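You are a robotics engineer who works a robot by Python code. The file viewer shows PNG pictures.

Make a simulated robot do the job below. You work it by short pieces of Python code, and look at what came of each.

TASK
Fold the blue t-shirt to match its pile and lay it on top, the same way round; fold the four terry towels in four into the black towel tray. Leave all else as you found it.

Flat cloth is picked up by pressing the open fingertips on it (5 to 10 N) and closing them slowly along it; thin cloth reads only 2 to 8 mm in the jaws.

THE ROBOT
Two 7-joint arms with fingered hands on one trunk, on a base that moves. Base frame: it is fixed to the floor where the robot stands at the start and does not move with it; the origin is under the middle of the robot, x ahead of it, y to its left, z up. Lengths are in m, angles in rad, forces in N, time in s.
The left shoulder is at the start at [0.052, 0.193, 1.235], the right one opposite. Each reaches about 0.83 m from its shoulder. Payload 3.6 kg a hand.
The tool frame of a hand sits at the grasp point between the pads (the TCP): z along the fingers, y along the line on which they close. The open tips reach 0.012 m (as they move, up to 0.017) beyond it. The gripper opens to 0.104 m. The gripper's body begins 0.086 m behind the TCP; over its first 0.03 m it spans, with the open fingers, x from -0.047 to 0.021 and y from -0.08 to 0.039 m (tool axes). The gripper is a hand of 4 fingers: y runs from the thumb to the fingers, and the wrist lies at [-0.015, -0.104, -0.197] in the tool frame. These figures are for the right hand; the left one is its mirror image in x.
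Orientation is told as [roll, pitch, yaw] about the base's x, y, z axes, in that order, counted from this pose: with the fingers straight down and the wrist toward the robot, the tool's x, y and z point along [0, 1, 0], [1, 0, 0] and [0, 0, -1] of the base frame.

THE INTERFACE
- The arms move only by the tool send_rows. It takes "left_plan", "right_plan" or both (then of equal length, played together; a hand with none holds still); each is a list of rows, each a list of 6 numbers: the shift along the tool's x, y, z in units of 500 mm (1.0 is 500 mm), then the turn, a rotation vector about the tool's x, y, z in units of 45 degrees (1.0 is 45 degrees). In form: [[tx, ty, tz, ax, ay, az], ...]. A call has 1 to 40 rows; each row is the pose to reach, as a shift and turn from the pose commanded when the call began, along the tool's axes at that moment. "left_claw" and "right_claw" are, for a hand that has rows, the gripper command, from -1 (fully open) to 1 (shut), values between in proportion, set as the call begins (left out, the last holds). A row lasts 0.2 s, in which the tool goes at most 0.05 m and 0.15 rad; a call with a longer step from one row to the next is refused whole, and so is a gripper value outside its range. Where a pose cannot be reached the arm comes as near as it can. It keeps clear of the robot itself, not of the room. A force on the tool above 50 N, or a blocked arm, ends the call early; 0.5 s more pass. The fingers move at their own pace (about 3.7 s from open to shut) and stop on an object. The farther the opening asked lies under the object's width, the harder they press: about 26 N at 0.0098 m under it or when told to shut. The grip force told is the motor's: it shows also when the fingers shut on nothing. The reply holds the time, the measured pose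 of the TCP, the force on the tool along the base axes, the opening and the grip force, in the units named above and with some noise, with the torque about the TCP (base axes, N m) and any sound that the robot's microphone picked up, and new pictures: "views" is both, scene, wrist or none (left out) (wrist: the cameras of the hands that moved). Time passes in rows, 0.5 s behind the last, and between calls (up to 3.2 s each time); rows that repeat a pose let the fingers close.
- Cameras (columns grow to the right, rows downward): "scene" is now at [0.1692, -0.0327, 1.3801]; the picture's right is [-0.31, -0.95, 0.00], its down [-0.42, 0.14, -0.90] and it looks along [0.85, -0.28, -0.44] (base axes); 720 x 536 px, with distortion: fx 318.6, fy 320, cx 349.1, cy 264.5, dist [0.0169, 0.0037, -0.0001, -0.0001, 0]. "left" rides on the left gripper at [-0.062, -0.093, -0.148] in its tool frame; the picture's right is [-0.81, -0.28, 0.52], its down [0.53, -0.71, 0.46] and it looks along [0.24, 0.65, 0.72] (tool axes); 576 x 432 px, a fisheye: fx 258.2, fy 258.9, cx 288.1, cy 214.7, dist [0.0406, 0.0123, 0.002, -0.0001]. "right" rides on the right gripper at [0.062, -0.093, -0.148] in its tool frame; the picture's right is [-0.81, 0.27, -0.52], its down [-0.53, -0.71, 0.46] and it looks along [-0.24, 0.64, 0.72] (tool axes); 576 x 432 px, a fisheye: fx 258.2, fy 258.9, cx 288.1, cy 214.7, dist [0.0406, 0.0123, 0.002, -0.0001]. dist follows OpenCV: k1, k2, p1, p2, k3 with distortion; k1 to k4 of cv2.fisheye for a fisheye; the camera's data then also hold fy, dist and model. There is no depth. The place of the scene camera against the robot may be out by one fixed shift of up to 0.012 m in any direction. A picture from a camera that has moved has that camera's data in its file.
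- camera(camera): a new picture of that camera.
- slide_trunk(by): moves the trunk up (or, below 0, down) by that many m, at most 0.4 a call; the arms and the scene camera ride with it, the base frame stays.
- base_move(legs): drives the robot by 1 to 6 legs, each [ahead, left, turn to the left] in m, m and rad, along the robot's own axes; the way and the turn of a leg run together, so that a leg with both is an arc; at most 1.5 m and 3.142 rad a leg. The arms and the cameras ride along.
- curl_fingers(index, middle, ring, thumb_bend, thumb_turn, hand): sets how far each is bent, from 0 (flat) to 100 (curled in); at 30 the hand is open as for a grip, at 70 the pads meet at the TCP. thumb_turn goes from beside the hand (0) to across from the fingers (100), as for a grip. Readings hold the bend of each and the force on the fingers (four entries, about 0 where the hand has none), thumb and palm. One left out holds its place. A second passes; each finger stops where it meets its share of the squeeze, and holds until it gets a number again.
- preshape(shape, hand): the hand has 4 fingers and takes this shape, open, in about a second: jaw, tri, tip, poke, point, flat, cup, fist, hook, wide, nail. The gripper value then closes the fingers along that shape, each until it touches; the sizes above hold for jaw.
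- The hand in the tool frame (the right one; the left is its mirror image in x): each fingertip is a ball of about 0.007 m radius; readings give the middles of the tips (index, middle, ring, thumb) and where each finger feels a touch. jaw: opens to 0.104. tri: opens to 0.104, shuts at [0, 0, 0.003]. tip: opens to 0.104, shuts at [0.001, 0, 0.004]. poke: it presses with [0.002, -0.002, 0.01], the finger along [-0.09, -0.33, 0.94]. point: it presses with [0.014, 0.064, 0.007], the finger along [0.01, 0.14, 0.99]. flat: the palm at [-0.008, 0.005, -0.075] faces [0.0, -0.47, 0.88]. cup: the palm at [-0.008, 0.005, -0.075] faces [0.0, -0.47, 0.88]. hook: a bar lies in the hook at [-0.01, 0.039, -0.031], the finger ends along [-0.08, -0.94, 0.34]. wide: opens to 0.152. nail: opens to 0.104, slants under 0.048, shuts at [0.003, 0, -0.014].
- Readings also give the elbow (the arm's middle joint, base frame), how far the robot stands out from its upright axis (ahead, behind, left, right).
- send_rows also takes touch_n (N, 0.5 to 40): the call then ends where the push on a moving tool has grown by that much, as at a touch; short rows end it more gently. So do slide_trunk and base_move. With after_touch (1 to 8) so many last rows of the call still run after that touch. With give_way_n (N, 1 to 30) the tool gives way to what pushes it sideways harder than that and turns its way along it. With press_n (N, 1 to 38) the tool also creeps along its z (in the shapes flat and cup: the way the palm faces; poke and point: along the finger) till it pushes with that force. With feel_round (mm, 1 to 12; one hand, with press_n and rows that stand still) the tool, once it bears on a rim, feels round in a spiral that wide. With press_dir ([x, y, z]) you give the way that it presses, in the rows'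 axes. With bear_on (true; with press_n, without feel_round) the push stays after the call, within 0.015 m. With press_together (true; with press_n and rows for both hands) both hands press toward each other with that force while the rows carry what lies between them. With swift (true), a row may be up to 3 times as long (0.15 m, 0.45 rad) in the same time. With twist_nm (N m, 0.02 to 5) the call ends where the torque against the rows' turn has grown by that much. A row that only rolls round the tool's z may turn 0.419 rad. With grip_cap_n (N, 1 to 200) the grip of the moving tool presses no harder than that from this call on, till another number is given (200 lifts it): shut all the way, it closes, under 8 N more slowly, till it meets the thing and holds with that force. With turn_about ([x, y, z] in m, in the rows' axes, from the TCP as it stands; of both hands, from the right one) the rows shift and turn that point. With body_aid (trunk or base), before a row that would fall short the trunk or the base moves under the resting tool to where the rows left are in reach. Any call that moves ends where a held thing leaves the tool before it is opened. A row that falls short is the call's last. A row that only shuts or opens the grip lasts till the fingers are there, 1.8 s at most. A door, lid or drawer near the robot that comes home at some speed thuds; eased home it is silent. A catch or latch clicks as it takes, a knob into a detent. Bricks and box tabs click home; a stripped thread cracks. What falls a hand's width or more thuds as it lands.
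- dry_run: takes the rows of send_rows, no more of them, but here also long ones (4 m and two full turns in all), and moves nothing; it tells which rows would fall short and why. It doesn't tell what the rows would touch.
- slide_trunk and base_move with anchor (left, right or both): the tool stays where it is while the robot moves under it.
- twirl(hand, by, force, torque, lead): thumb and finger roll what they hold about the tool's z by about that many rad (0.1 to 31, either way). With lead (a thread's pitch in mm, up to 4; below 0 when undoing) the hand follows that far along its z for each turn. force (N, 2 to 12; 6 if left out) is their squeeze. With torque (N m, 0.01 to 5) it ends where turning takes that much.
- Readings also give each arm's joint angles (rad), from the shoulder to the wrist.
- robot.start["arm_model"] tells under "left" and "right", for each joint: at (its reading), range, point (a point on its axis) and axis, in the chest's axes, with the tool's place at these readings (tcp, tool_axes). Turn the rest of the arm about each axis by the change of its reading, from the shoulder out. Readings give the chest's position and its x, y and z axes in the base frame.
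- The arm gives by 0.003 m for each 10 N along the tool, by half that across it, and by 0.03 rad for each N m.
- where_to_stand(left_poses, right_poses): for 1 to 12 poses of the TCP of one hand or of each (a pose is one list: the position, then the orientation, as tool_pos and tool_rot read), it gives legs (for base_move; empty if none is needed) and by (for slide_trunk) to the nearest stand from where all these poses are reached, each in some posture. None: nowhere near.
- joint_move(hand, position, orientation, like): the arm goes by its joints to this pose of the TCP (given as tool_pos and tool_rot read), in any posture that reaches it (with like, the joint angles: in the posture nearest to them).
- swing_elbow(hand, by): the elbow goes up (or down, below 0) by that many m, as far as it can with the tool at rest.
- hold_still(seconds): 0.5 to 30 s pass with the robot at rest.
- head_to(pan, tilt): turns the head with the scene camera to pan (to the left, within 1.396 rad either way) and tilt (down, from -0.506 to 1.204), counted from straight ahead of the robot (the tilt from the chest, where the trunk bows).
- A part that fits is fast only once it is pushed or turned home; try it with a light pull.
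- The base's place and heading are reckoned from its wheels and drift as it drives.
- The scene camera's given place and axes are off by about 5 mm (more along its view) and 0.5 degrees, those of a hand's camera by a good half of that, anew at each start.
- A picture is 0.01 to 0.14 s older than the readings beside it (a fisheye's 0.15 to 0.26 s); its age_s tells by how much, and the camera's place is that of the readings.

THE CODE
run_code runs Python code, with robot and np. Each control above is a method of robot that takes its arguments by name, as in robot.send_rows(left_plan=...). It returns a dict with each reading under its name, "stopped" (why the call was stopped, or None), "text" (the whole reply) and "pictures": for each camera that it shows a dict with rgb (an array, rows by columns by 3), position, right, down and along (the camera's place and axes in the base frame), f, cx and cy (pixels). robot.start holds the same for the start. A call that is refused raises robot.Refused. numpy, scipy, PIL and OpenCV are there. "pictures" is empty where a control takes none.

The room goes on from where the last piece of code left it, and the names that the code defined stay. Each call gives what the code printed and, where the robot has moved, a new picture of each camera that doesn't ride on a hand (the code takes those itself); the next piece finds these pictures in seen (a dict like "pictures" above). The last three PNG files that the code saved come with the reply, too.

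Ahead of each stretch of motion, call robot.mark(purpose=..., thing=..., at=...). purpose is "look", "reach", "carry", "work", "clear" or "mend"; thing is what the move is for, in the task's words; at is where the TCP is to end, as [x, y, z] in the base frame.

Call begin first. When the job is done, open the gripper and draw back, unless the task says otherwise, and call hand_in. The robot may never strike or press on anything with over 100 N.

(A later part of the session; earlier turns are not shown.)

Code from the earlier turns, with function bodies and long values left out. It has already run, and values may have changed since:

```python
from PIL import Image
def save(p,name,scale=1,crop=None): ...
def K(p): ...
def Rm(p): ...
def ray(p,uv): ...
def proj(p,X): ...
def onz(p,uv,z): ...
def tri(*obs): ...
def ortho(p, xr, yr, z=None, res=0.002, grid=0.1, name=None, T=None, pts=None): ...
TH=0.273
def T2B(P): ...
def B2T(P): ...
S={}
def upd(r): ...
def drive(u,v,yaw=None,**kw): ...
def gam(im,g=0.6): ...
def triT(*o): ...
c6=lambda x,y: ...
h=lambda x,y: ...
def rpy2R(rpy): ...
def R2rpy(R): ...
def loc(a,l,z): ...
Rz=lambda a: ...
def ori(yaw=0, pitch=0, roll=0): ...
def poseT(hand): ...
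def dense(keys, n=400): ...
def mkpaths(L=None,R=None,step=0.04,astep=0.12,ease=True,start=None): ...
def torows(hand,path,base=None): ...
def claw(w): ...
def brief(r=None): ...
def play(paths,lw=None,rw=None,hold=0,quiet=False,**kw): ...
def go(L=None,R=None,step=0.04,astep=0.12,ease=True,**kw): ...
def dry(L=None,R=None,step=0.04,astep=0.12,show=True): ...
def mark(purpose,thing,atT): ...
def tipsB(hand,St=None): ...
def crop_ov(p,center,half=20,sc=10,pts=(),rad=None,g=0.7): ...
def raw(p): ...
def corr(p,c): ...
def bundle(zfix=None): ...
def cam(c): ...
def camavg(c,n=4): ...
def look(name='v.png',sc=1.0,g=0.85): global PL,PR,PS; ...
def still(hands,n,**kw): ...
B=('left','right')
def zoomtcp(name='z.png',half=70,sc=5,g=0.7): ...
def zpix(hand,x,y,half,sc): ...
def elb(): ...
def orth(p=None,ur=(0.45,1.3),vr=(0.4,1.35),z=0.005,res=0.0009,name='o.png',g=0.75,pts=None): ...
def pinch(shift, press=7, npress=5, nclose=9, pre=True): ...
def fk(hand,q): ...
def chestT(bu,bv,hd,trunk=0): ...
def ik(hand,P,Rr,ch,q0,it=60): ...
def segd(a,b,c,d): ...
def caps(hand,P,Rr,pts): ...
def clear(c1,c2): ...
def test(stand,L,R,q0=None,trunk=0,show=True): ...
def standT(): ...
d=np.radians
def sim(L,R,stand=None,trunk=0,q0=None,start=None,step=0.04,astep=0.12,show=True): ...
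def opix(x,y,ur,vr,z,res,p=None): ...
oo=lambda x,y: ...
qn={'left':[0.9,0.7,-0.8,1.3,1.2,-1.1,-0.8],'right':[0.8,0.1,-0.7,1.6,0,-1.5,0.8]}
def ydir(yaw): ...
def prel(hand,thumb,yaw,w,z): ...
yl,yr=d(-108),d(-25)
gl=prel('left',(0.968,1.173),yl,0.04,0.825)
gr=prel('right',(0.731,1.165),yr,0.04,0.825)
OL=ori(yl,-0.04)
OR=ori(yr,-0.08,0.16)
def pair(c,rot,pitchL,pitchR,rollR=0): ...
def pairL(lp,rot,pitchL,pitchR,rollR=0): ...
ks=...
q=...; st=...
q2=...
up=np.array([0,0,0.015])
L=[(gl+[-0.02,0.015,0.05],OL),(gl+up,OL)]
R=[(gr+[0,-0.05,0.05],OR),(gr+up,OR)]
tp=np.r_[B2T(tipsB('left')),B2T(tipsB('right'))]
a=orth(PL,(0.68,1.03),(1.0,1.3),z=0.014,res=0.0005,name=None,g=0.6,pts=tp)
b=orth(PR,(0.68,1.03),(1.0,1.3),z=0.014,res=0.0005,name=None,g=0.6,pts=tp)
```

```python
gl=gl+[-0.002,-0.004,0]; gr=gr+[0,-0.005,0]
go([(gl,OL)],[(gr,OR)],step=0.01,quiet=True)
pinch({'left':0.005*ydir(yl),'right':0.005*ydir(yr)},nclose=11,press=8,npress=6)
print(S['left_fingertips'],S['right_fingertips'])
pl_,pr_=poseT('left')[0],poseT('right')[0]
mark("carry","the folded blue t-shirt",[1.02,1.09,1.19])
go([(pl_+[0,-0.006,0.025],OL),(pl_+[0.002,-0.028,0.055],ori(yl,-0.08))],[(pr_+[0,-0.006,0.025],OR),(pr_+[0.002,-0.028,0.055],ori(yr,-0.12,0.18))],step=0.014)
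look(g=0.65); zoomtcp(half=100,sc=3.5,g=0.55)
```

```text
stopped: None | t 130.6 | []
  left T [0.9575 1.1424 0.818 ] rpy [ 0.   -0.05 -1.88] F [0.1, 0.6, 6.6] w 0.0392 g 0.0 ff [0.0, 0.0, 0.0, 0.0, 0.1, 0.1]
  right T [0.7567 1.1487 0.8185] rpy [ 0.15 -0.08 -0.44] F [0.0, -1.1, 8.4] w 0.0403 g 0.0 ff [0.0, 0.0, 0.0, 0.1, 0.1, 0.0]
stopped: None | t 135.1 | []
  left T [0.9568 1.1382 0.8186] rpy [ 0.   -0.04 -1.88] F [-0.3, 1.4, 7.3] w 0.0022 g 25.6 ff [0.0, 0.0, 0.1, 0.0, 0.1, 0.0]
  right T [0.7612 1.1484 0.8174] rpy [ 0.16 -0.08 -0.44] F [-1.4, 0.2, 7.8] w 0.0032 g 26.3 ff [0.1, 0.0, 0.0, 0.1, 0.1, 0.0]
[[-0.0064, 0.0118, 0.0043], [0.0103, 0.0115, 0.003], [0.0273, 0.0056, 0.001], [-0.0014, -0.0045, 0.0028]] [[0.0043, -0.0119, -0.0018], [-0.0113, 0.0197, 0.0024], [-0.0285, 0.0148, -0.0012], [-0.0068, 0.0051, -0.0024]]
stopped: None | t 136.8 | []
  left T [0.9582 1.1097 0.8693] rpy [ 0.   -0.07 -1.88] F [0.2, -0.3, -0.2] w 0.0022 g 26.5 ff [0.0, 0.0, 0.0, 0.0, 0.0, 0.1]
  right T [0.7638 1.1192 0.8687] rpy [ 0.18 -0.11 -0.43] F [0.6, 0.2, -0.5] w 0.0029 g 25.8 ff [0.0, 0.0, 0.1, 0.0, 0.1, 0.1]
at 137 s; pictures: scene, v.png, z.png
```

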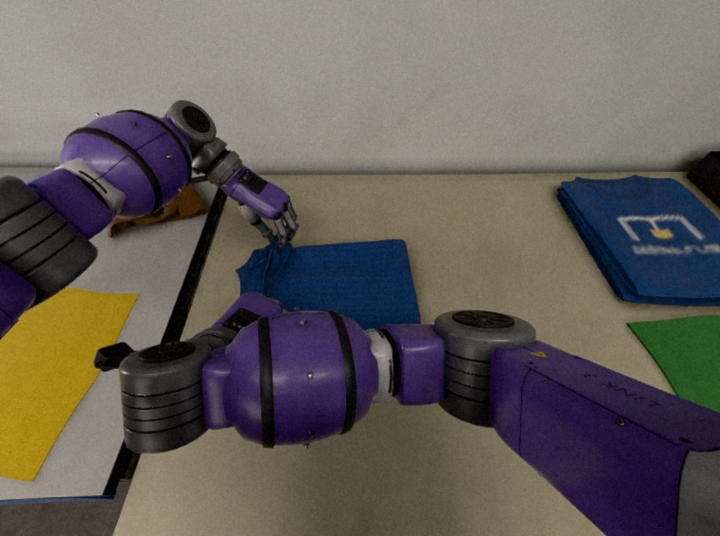

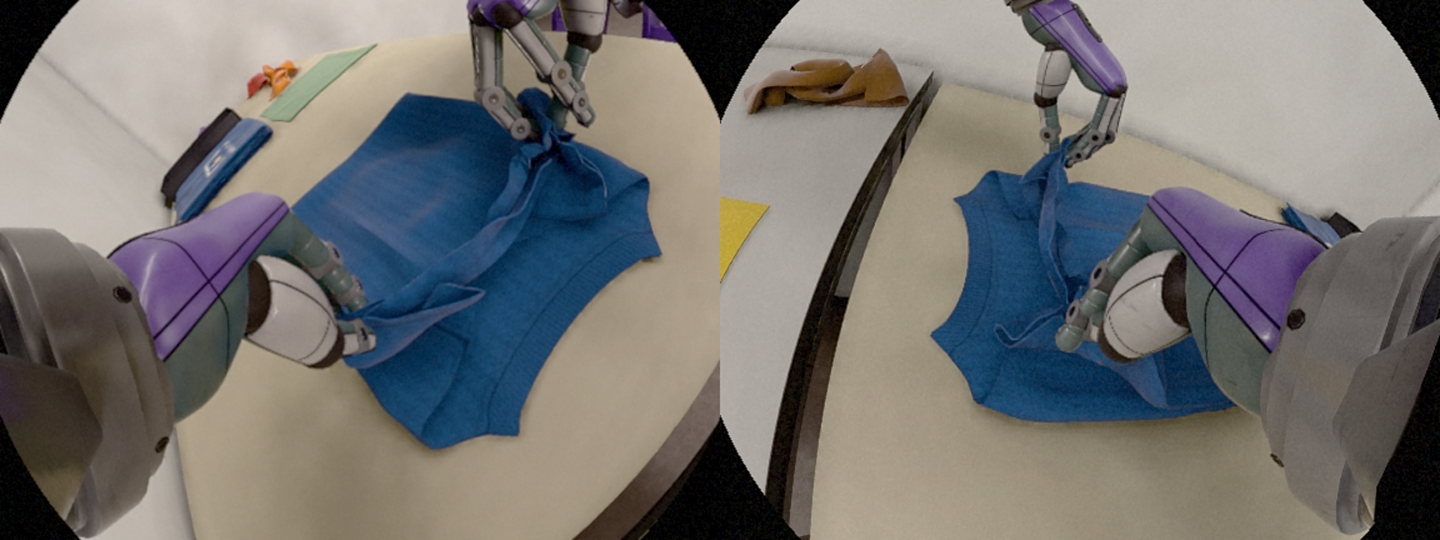

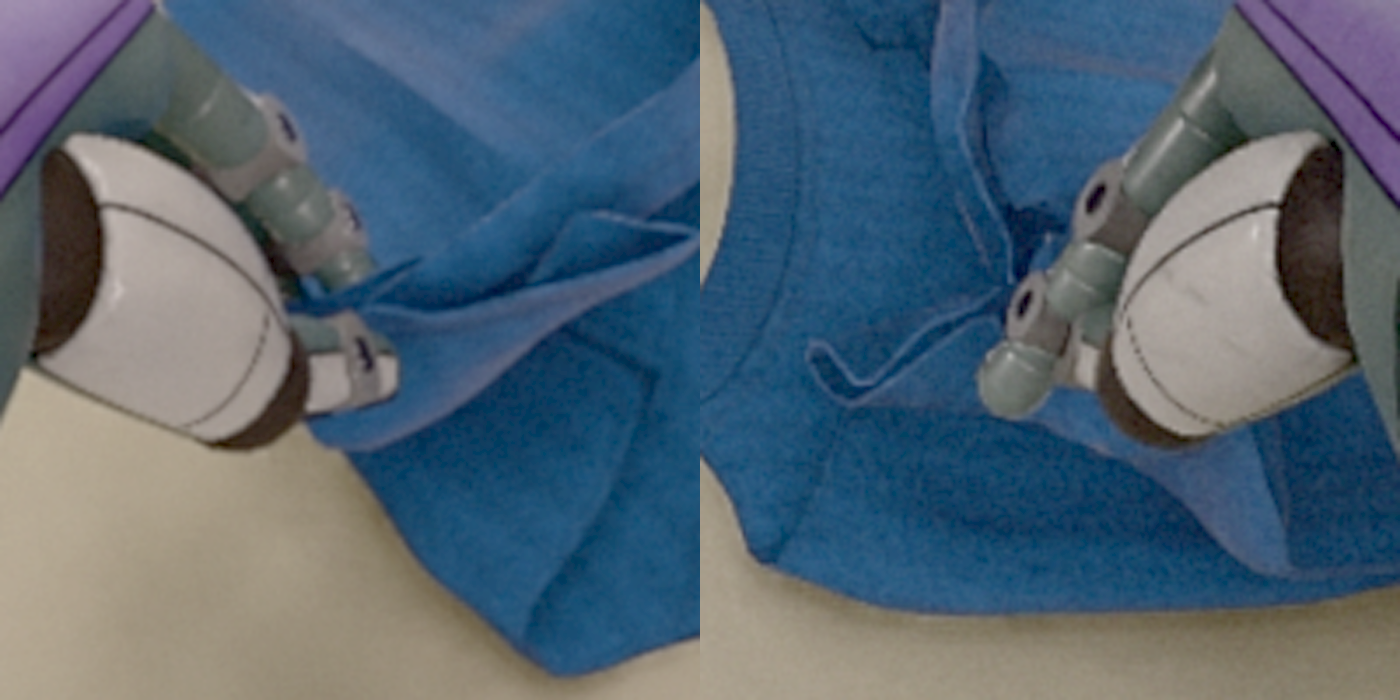

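```python
a=orth(PS,(0.66,1.05),(0.8,1.26),z=0.012,res=0.0007,name=None,g=0.6)
b=orth(PR,(0.66,1.05),(0.8,1.26),z=0.004,res=0.0007,name=None,g=0.6)
Image.fromarray(np.hstack([a,b])).save('o.png')
for st in [(0.33,0.98,d(-30)),(0.34,0.95,d(-25)),(0.36,0.93,d(-20)),(0.404,0.974,d(-0.7))]:
    for yr_ in (-75,-60):
        test(st,([0.965,0.87,0.82],ori(d(-100))),([0.755,0.87,0.82],ori(d(yr_))),qn,0)
```

```text
[ 0.33  0.98 -0.52] err 0.000 0.000 clear 0.005 qL [ 1.3  0.5 -0.7  0.7  1.5 -1.2 -1.4] qR [ 0.7 -0.4 -0.9  1.3 -0.6 -1.9  1.6] elb z 1.08 0.98
[ 0.33  0.98 -0.52] err 0.000 0.000 clear 0.027 qL [ 1.3  0.5 -0.7  0.7  1.5 -1.2 -1.4] qR [ 0.7 -0.3 -0.9  1.4 -0.6 -1.8  1.4] elb z 1.08 0.96
[ 0.34  0.95 -0.44] err 0.000 0.000 clear -0.001 qL [ 1.3  0.4 -0.7  0.7  1.4 -1.2 -1.4] qR [ 0.7 -0.4 -0.9  1.3 -0.7 -1.9  1.6] elb z 1.08 0.97
[ 0.34  0.95 -0.44] err 0.000 0.000 clear 0.021 qL [ 1.3  0.4 -0.7  0.7  1.4 -1.2 -1.4] qR [ 0.7 -0.3 -0.9  1.5 -0.6 -1.8  1.4] elb z 1.08 0.96
[ 0.36  0.93 -0.35] err 0.000 0.000 clear 0.001 qL [ 1.3  0.4 -0.8  0.8  1.4 -1.3 -1.3] qR [ 0.6 -0.3 -0.9  1.5 -0.7 -2.   1.6] elb z 1.07 0.96
[ 0.36  0.93 -0.35] err 0.000 0.000 clear 0.024 qL [ 1.3  0.4 -0.8  0.8  1.4 -1.3 -1.3] qR [ 0.6 -0.2 -0.9  1.6 -0.6 -1.9  1.4] elb z 1.07 0.95
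[ 0.4   0.97 -0.01] err 0.008 0.000 clear -0.002 qL [ 1.5 -0.2 -0.9  0.3  1.4 -1.2 -1.5] qR [ 0.3 -0.2 -0.5  2.  -0.9 -2.   1.4] elb z 1.14 0.93
[ 0.4   0.97 -0.01] err 0.008 0.000 clear 0.018 qL [ 1.5 -0.2 -0.9  0.3  1.4 -1.2 -1.5] qR [ 0.3  0.  -0.7  2.1 -0.7 -2.   1.4] elb z 1.14 0.92
at 137 s; pictures: o.png
```

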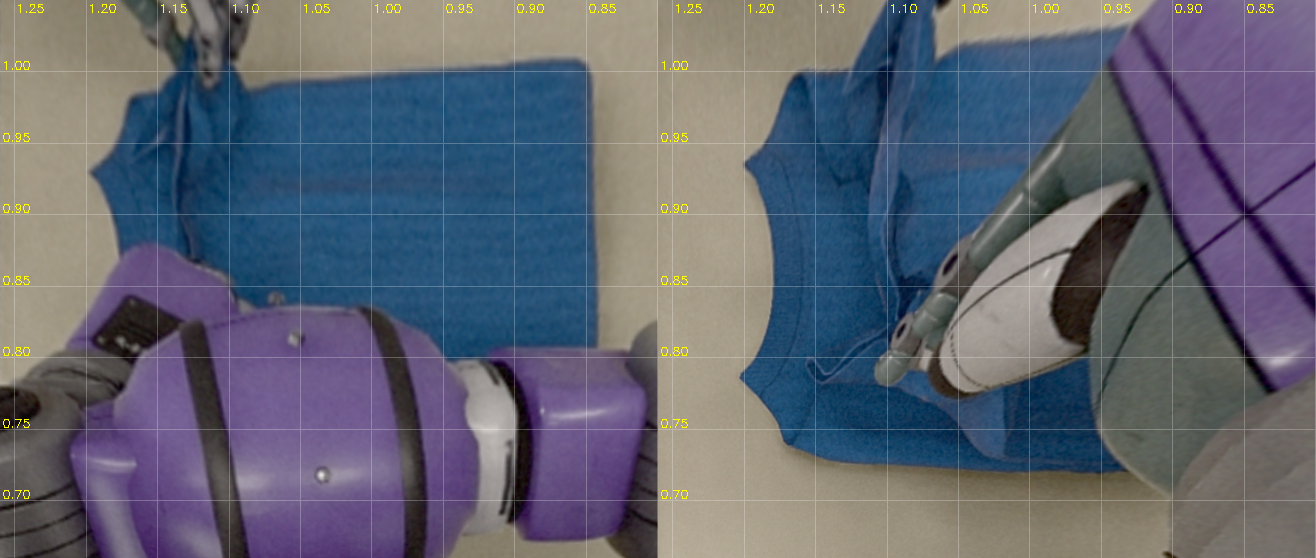

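```python
mark("mend","hem of the blue t-shirt",[0.953,1.147,0.838])
OL=ori(yl,-0.1); OR=ori(yr,-0.05,0.14)
L=[([0.955,1.135,0.855],OL),([0.953,1.147,0.836],OL)]
R=[([0.763,1.145,0.855],OR),([0.76,1.158,0.836],OR)]
L2=[([0.955,1.175,0.838],ori(yl,0.05)),([0.95,1.195,0.85],ori(yl,0.1)),([0.94,1.19,0.89],ori(yl,0.05))]
R2=[([0.745,1.172,0.838],ori(yr,0.03,0.2)),([0.728,1.18,0.85],ori(yr,0.05,0.25)),([0.725,1.15,0.885],ori(yr,0,0.25))]
sim(L+L2,R+R2)
t=dry(L+L2,R+R2,step=0.015)
if 'every row' in t:
    go(L,R,step=0.014)
    mark("clear","the blue t-shirt",[0.94,1.19,0.89])
    pa=mkpaths(L2,R2,step=0.014)
    pa={k:[poseT(k)]*6+v for k,v in pa.items()}
    play(pa,lw=0.04,rw=0.04)
    look(g=0.65); zoomtcp(half=100,sc=3.5,g=0.55)
```

```text
sim: max err [0.0001 0.0003] min clear 0.005 min elbow z [1.1045 1.0077] q end [ 1.5  0.7 -1.2  1.   1.8 -1.5 -1.6] [ 1.4 -0.2 -1.8  1.8  0.4 -2.   2.4]
12 rows: every row is in reach
stopped: None | t 138.8 | []
  left T [0.9534 1.1467 0.8361] rpy [ 0.   -0.1  -1.89] F [0.1, -0.1, 0.0] w 0.0022 g 26.1 ff [0.0, 0.0, 0.1, 0.0, 0.1, 0.0]
  right T [0.7597 1.1579 0.8354] rpy [ 0.14 -0.05 -0.44] F [0.6, -0.4, -0.1] w 0.0029 g 25.9 ff [0.0, 0.0, 0.0, 0.0, 0.0, 0.1]
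stopped: None | t 143.3 | []
  left T [0.9402 1.1903 0.8897] rpy [ 0.    0.06 -1.89] F [0.1, -0.6, 0.1] w 0.0407 g 0.0 ff [0.0, 0.0, 0.0, 0.1, 0.0, 0.1]
  right T [0.7255 1.1496 0.8849] rpy [ 0.25 -0.   -0.43] F [0.3, 0.0, -0.2] w 0.0389 g 0.0 ff [0.0, 0.0, 0.1, 0.0, 0.0, 0.0]
at 144 s; pictures: scene, v.png, z.png
```

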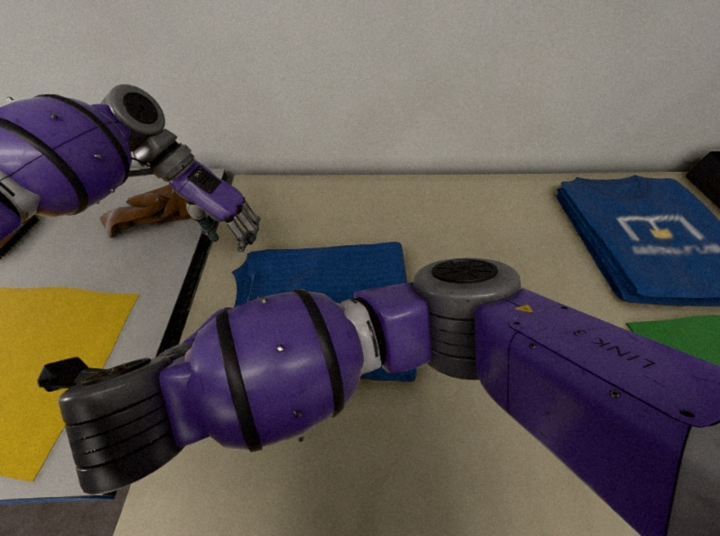

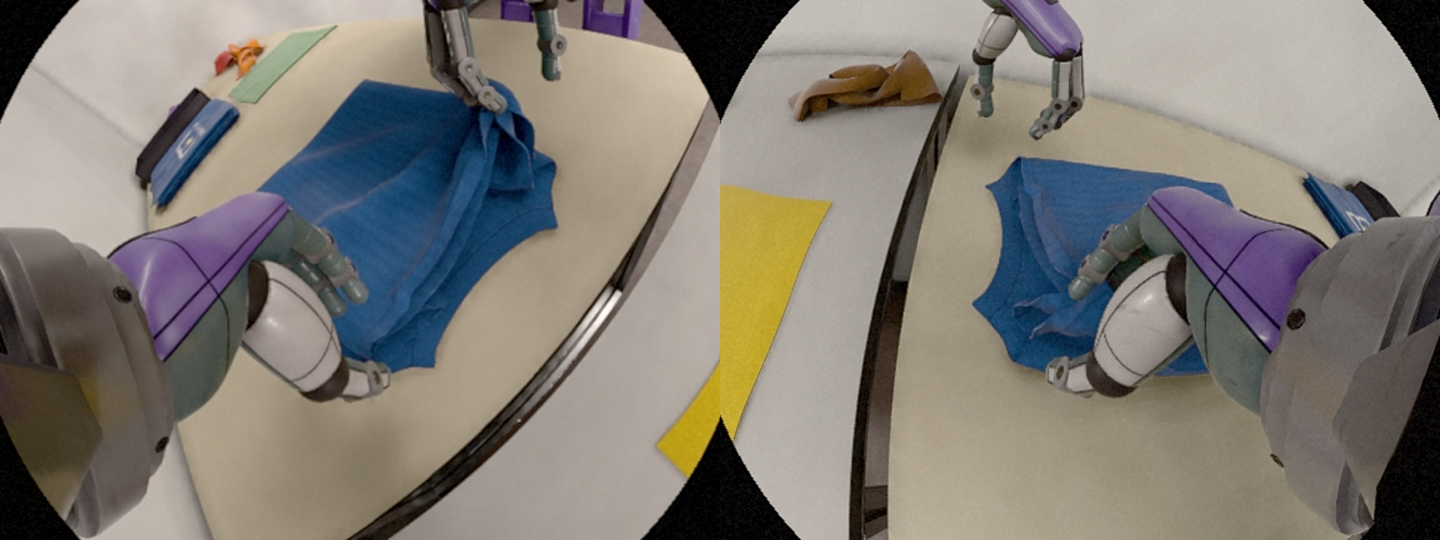

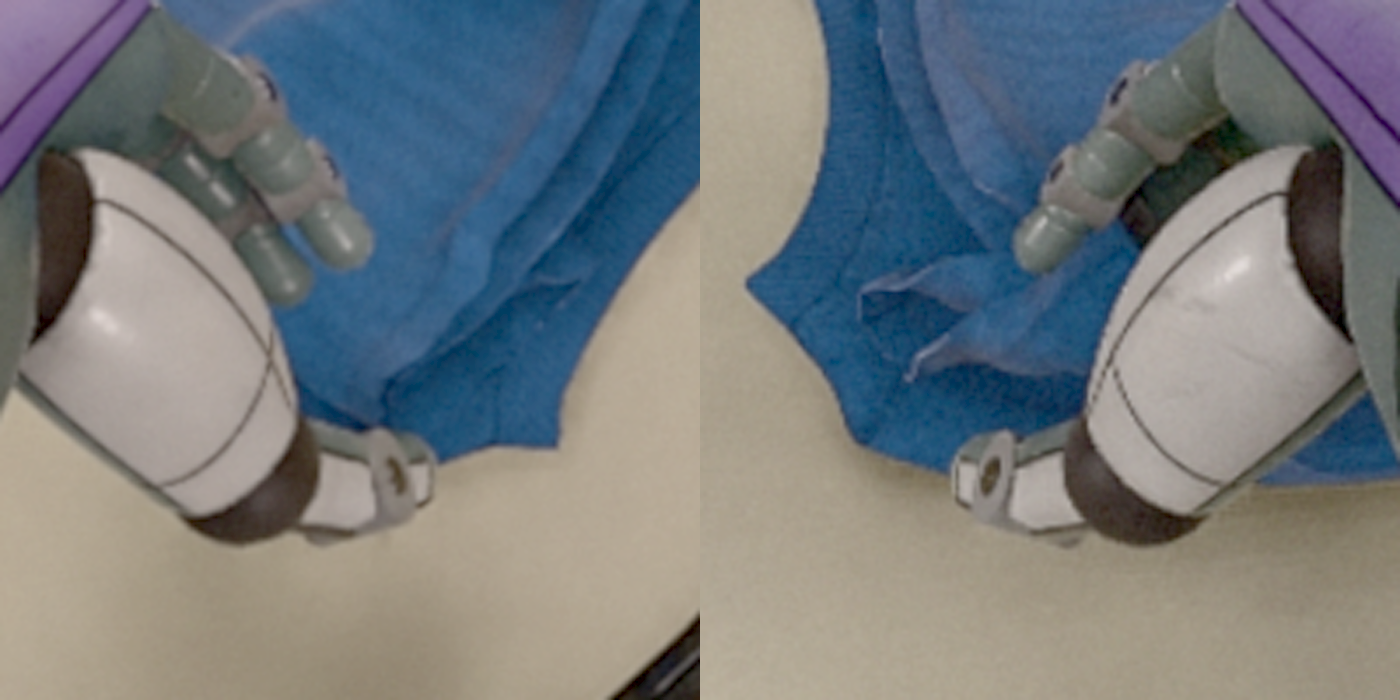

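```python
PL=camavg('left',6)
tt=tipsB('right')
im=crop_ov(PL,proj(PL,tt[1])[0]+[8,10],60,8,tt,0.007,g=0.55)
Image.fromarray(im).save('z.png'); print(S['right_fingertips'],S['right_bend'],B2T(tt))
```

```text
[[0.0063, 0.0269, 0.0036], [-0.0108, 0.027, 0.0045], [-0.0286, 0.0278, 0.0], [-0.001, -0.0276, 0.0025]] [54.0, 55.0, 55.0, 54.0, 100.0] [[0.7529 1.1446 0.8831]
 [0.7461 1.1297 0.8779]
 [0.7391 1.1127 0.8778]
 [0.7003 1.1608 0.8821]]
at 144 s; pictures: z.png
```

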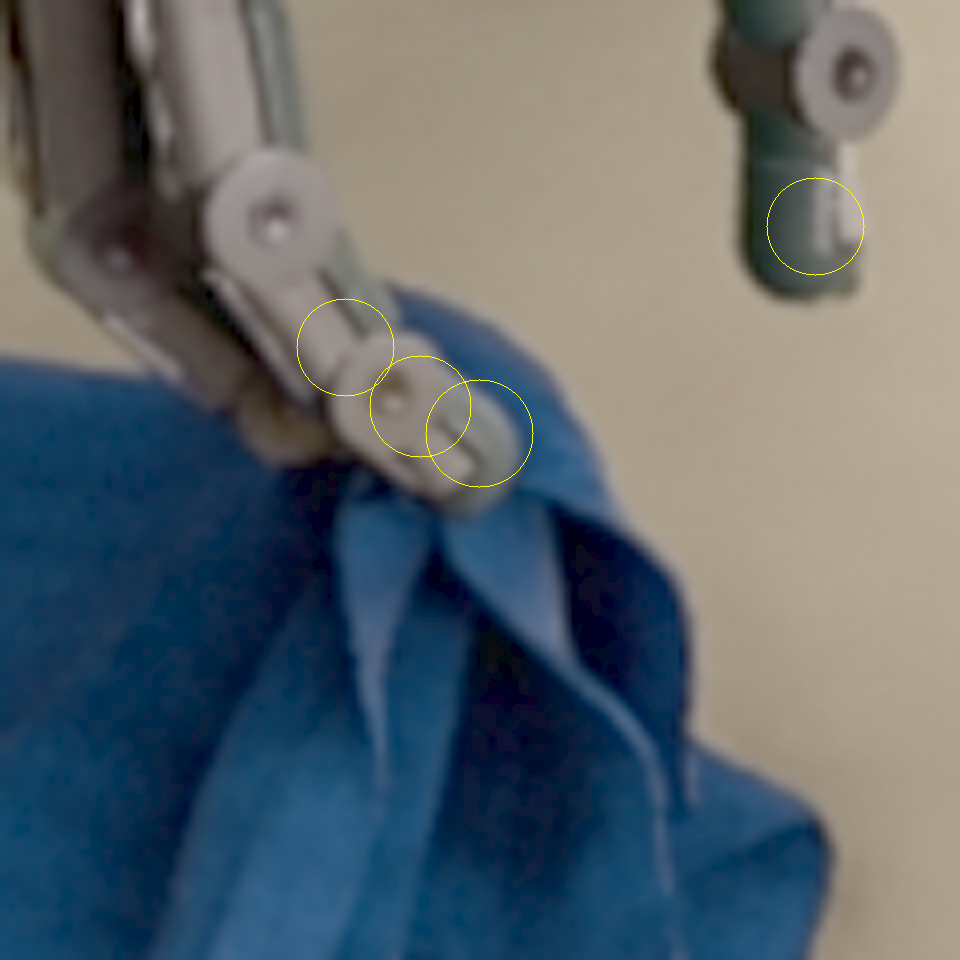

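```python
mark("mend","hem of the blue t-shirt caught on the fingers",[0.705,1.165,0.865])
R=[([0.702,1.165,0.865],ori(yr,-0.1,0.25))]
t=dry(None,R,step=0.005)
if 'every row' in t:
    go(None,R,step=0.005,rw=0.104,hold=4)
    look(g=0.65)
    tt=tipsB('right')
    Image.fromarray(crop_ov(PL,proj(PL,tt[1])[0]+[8,10],70,7,g=0.55)).save('z.png'); print(S['right_bend'])
```

```text
8 rows: every row is in reach
stopped: None | t 146.2 | []
  left T [0.9402 1.1902 0.8896] rpy [ 0.    0.06 -1.89] F [0.5, -0.2, 0.1] w 0.0407 g 0.1 ff [0.0, 0.0, 0.1, 0.0, 0.1, 0.1]
  right T [0.7017 1.1655 0.865 ] rpy [ 0.24 -0.1  -0.43] F [0.3, 0.1, -0.1] w 0.0965 g 0.0 ff [0.1, 0.1, 0.0, 0.0, 0.0, 0.1]
[31.0, 30.0, 30.0, 33.0, 97.0]
at 149 s; pictures: scene, v.png, z.png
```

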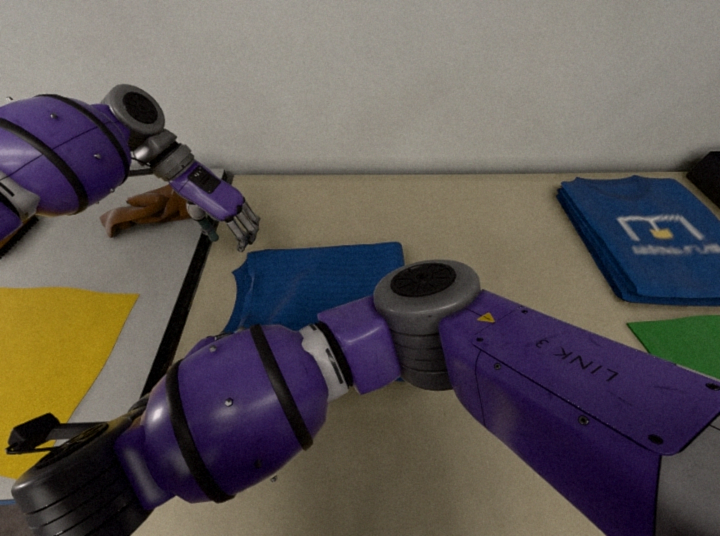

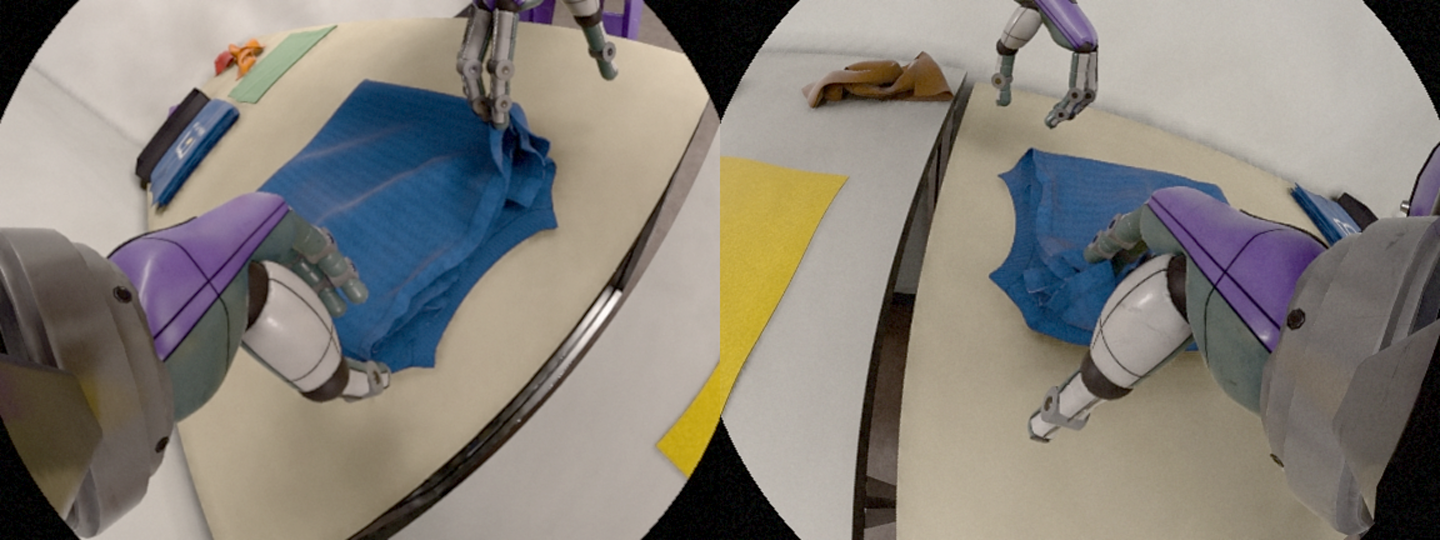

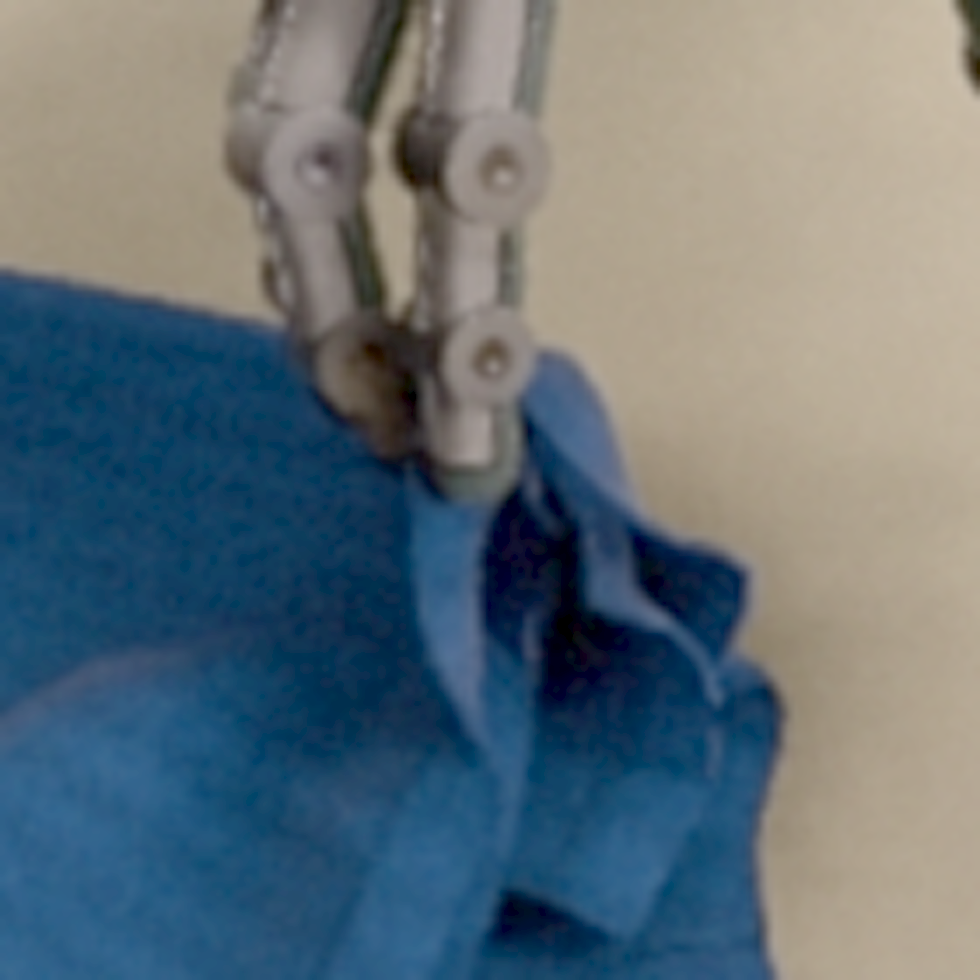

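```python
r=upd(robot.curl_fingers(index=5,middle=32,ring=5,hand='right')); print(S['right_bend'],S['right_fingertips'],S['right_finger forces'])
look(g=0.65)
tt=tipsB('right')
Image.fromarray(crop_ov(PL,proj(PL,tt[1])[0]+[8,10],70,7,g=0.55)).save('z.png')
```

```text
[5.0, 32.0, 5.0, 33.0, 98.0] [[0.0115, 0.0915, -0.0179], [-0.011, 0.0565, 0.0041], [-0.0315, 0.0918, -0.018], [0.0006, -0.0589, 0.0022]] [0.0, 0.0, 0.1, 0.0, 0.1, 0.1]
at 152 s; pictures: scene, v.png, z.png
```

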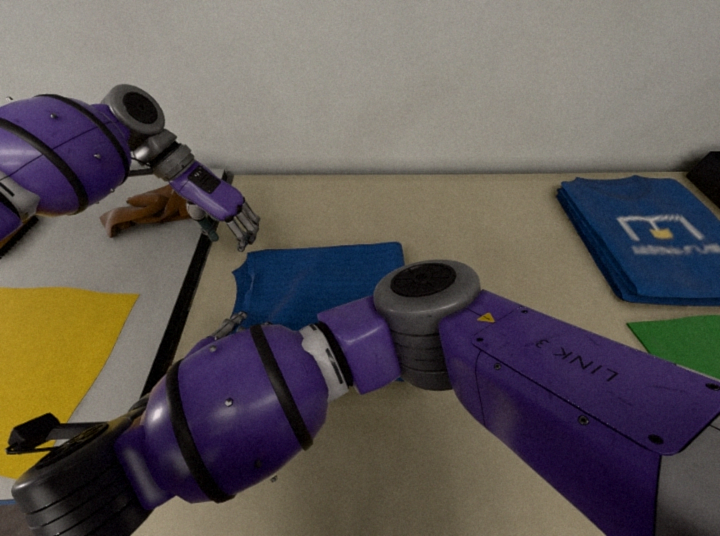

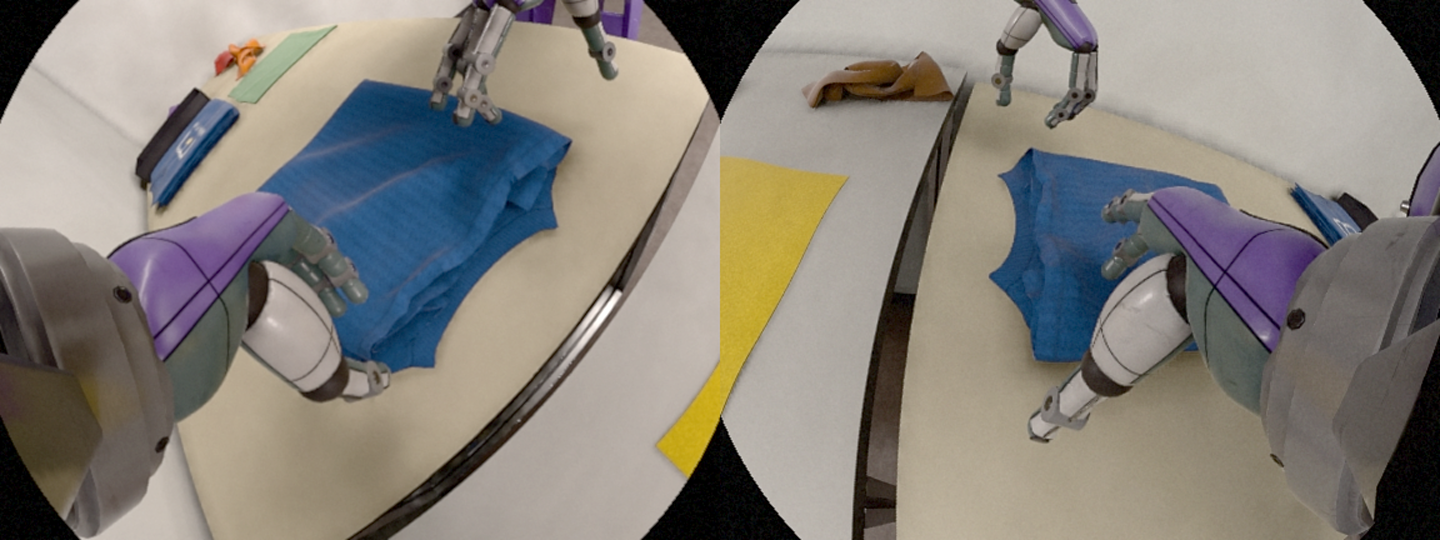

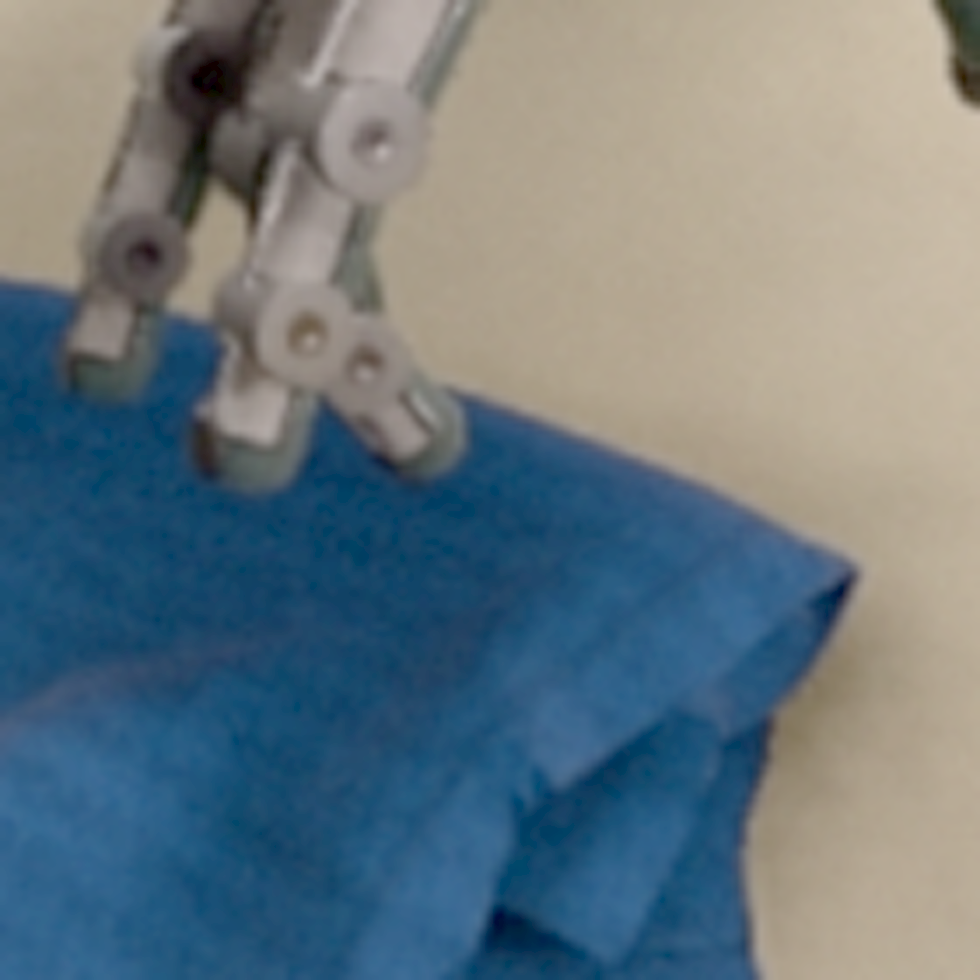

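```python
mark("reach","folded end of the blue t-shirt",[0.955,0.93,0.89])
R=[([0.725,1.13,0.90],ori(d(-35),-0.1,0.2)),([0.745,1.07,0.905],ori(d(-45),-0.1,0.15))]
L=[([0.94,1.18,0.895],ori(d(-98),0.02)),([0.94,1.17,0.90],ori(d(-85),0))]
t=dry(L,R,step=0.03)
if 'every row' in t:
    go(L,R,step=0.03,rw=0.04)
    r=drive(0.355,0.925,yaw=TH+d(-20)); brief(r); elb(); print(S['right_shape'],S['right_bend'])
    look(g=0.65); orth(ur=(0.65,1.05),vr=(0.75,1.3),z=0.015,res=0.0006,g=0.55)
```

```text
6 rows: every row is in reach
stopped: None | t 154.0 | []
  left T [0.9398 1.1697 0.9002] rpy [-0.01 -0.   -1.48] F [0.1, 0.0, -0.1] w 0.0407 g 0.1 ff [0.1, 0.0, 0.0, 0.0, 0.1, 0.1]
  right T [0.7446 1.0701 0.9049] rpy [ 0.16 -0.1  -0.79] F [0.4, 0.3, -0.4] w 0.0378 g 0.0 ff [0.0, 0.0, 0.0, 0.1, 0.1, 0.1]
leg [-0.04  -0.057 -0.337] stopped None now T [0.3499 0.9284] -0.086
stopped: None | t 155.8 | []
  left T [0.9244 0.928  0.9004] rpy [-0.01 -0.   -1.82] F [0.0, -0.3, -0.1] w 0.0407 g 0.1 ff [0.1, 0.1, 0.1, 0.0, 0.1, 0.0]
  right T [0.7071 0.9002 0.9052] rpy [ 0.16 -0.1  -1.13] F [0.3, 0.1, -0.4] w 0.0389 g 0.1 ff [0.0, 0.0, 0.0, 0.1, 0.0, 0.0]
  elbows T [0.7398 1.2031 1.126 ] [0.6376 0.7156 1.165 ]
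jaw [55.0, 55.0, 55.0, 55.0, 100.0]
at 156 s; pictures: scene, v.png, o.png
```

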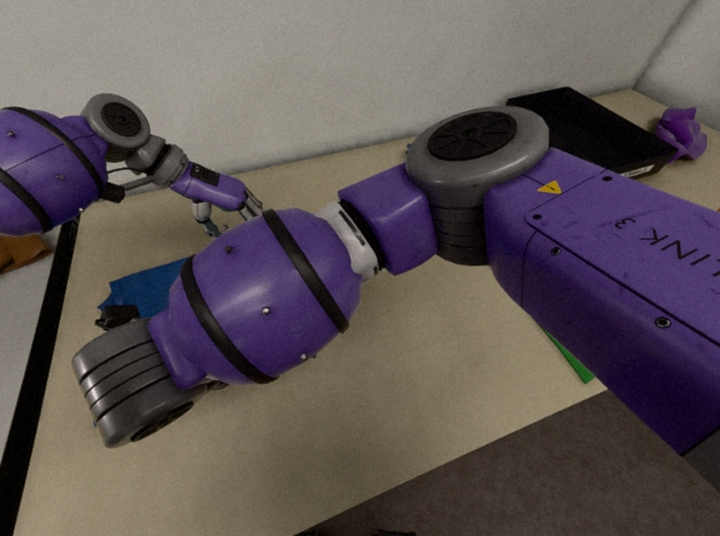

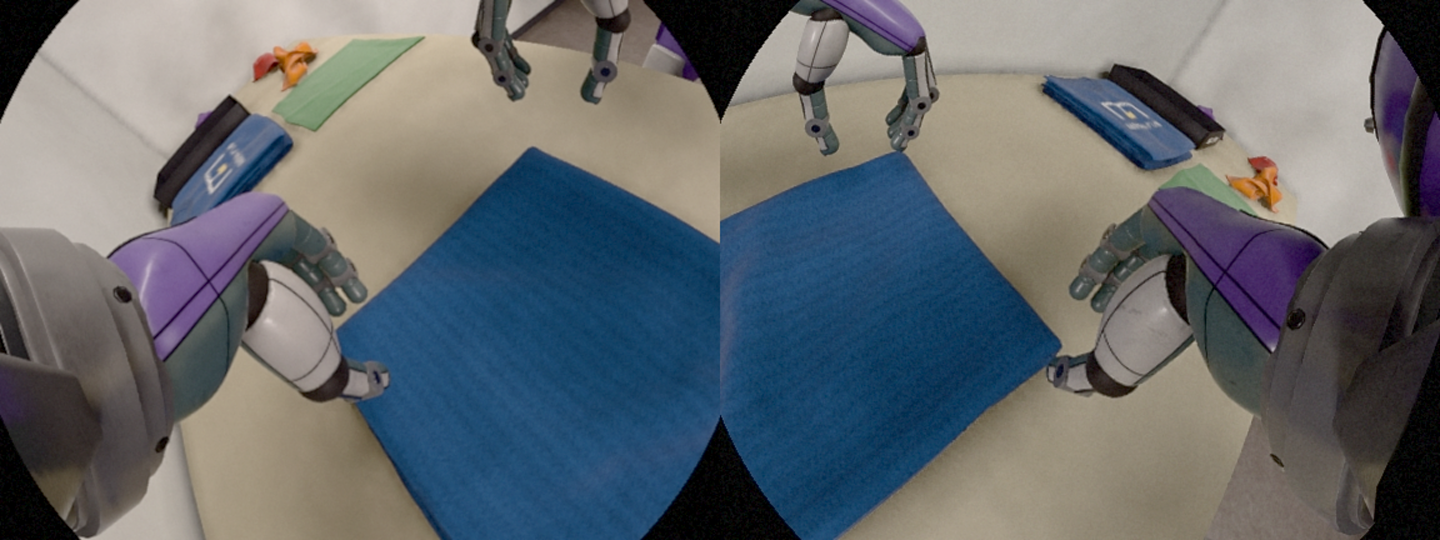

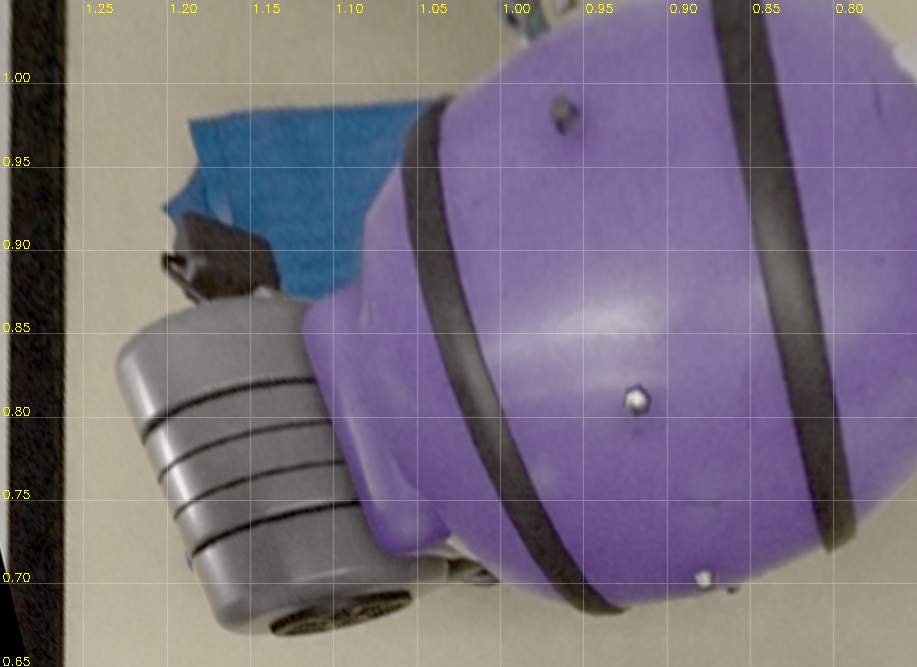

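```python
vp=lambda x,y:(np.array([x%720,y])+0.5)/1.25-0.5
print(triT((PL,vp(532,148)),(PR,vp(1061,346))))
a=orth(PL,(0.66,1.05),(0.78,1.1),z=0.018,res=0.0006,name=None,g=0.6)
b=orth(PR,(0.66,1.05),(0.78,1.1),z=0.018,res=0.0006,name=None,g=0.6)
Image.fromarray(np.hstack([a,b])).save('o.png')
print(S['right_joint angles'],S['left_joint angles'])
yl,yr=d(-95),d(-68)
gl=np.array([0.958,0.878,0.83]); gr=np.array([0.755,0.88,0.83])
OL=ori(yl,0.1); OR=ori(yr,0.1,0.12)
L=[(gl+[-0.005,0,0.03],OL),(gl,OL)]; R=[(gr+[-0.005,0,0.03],OR),(gr,OR)]
q=sim(L,R); dry(L,R);
```

```text
(array([0.7119, 0.8657, 0.8262]), [[0.5, 0.4], [0.5, -0.6]])
[1.749, -0.213, -1.932, 1.833, 0.969, -2.011, 2.901] [1.431, 0.778, -1.141, 1.243, 1.819, -1.223, -1.194]
sim: max err [0. 0.] min clear 0.052 min elbow z [1.1054 1.1357] q end [ 1.4  0.5 -1.2  0.9  1.7 -1.1 -1.1] [ 1.7 -0.1 -2.   1.6  0.9 -1.7  2.7]
4 rows: every row is in reach
at 156 s; pictures: scene, o.png
```

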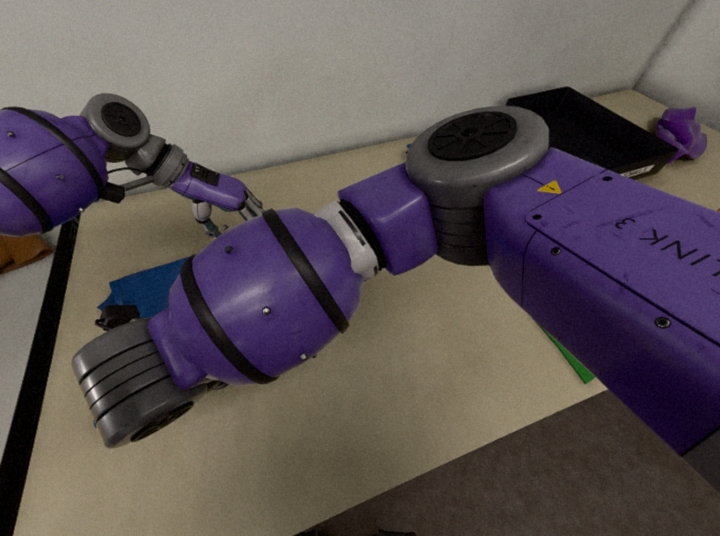

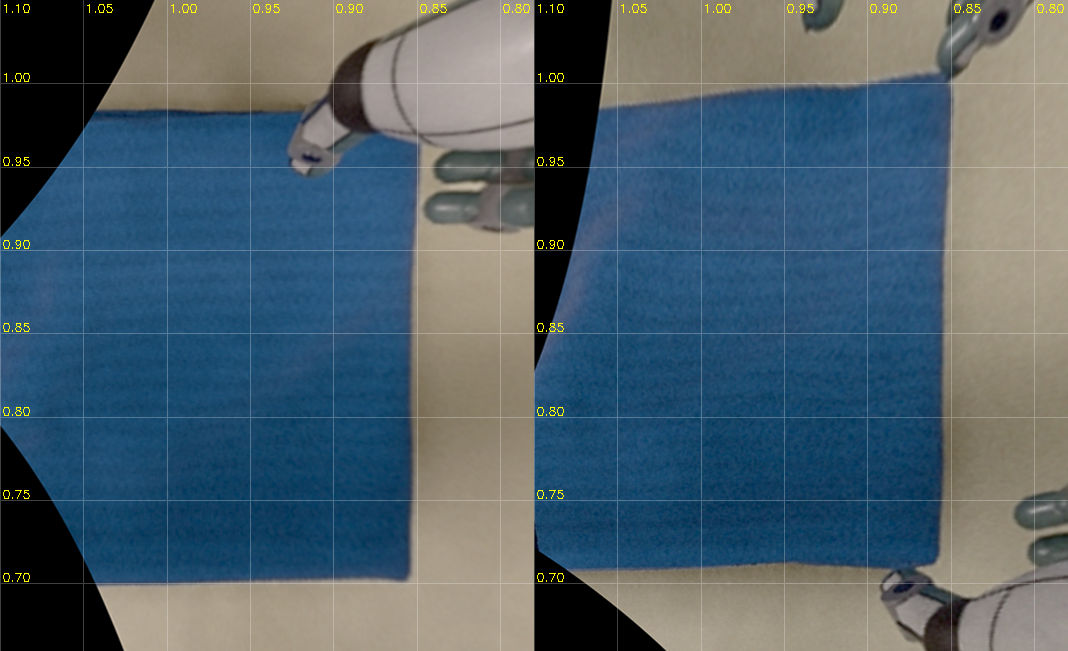

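```python
yl,yr=d(-95),d(-72)
gl=np.array([0.956,0.866,0.83]); gr=np.array([0.752,0.872,0.83])
OL=ori(yl,0.12,-0.08); OR=ori(yr,0.12,0.1)
L=[(gl+[-0.005,-0.003,0.03],OL),(gl,OL)]; R=[(gr+[-0.005,-0.003,0.03],OR),(gr,OR)]
q=sim(L,R)
ks=[pairL([0.956,0.88,0.88],0,0.08,0.08,0.12),pairL([0.96,0.92,0.98],d(12),-0.05,-0.02,0.25),pairL([0.975,0.93,1.08],d(32),-0.25,-0.2,0.3),pairL([0.99,0.90,1.17],d(55),-0.5,-0.5,0.2),pairL([0.985,0.84,1.21],d(70),-0.75,-0.75,0.0)]
st={'left':(gl,OL),'right':(gr,OR)}
for k in ks:
    q=sim([k[0]],[k[1]],q0=q,start=st); st={'left':k[0],'right':k[1]}
dry(L+[k[0] for k in ks],R+[k[1] for k in ks]);
```

```text
sim: max err [0.0001 0.0002] min clear 0.038 min elbow z [1.1096 1.1331] q end [ 1.5  0.4 -1.2  0.8  1.7 -1.2 -1.1] [ 1.6 -0.1 -1.9  1.6  0.9 -1.7  2.7]
sim: max err [0.0001 0.0002] min clear 0.044 min elbow z [1.1129 1.139 ] q end [ 1.5  0.6 -1.2  1.1  1.7 -1.1 -1. ] [ 1.7 -0.1 -1.9  1.7  1.  -1.8  2.8]
sim: max err [0. 0.] min clear 0.061 min elbow z [1.1303 1.1673] q end [ 1.5  0.9 -1.1  1.4  1.7 -1.1 -0.7] [ 1.9 -0.1 -1.8  1.9  1.  -1.9  2.7]
sim: max err [0. 0.] min clear 0.087 min elbow z [1.162  1.2324] q end [ 1.6  1.1 -1.1  1.7  1.6 -0.9 -0.3] [ 2.2  0.2 -1.7  2.2  0.9 -1.7  2.3]
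sim: max err [0. 0.] min clear 0.129 min elbow z [1.1901 1.3062] q end [ 1.7  1.1 -1.   1.9  1.  -0.9  0.6] [ 2.3  0.6 -1.8  2.1  0.6 -1.2  1.8]
sim: max err [0. 0.] min clear 0.107 min elbow z [1.1796 1.3163] q end [ 1.6  0.8 -1.   2.   0.3 -1.2  1.1] [ 2.3  0.8 -1.9  2.   0.3 -0.8  1.6]
19 rows: every row is in reach
at 156 s; pictures: scene
```

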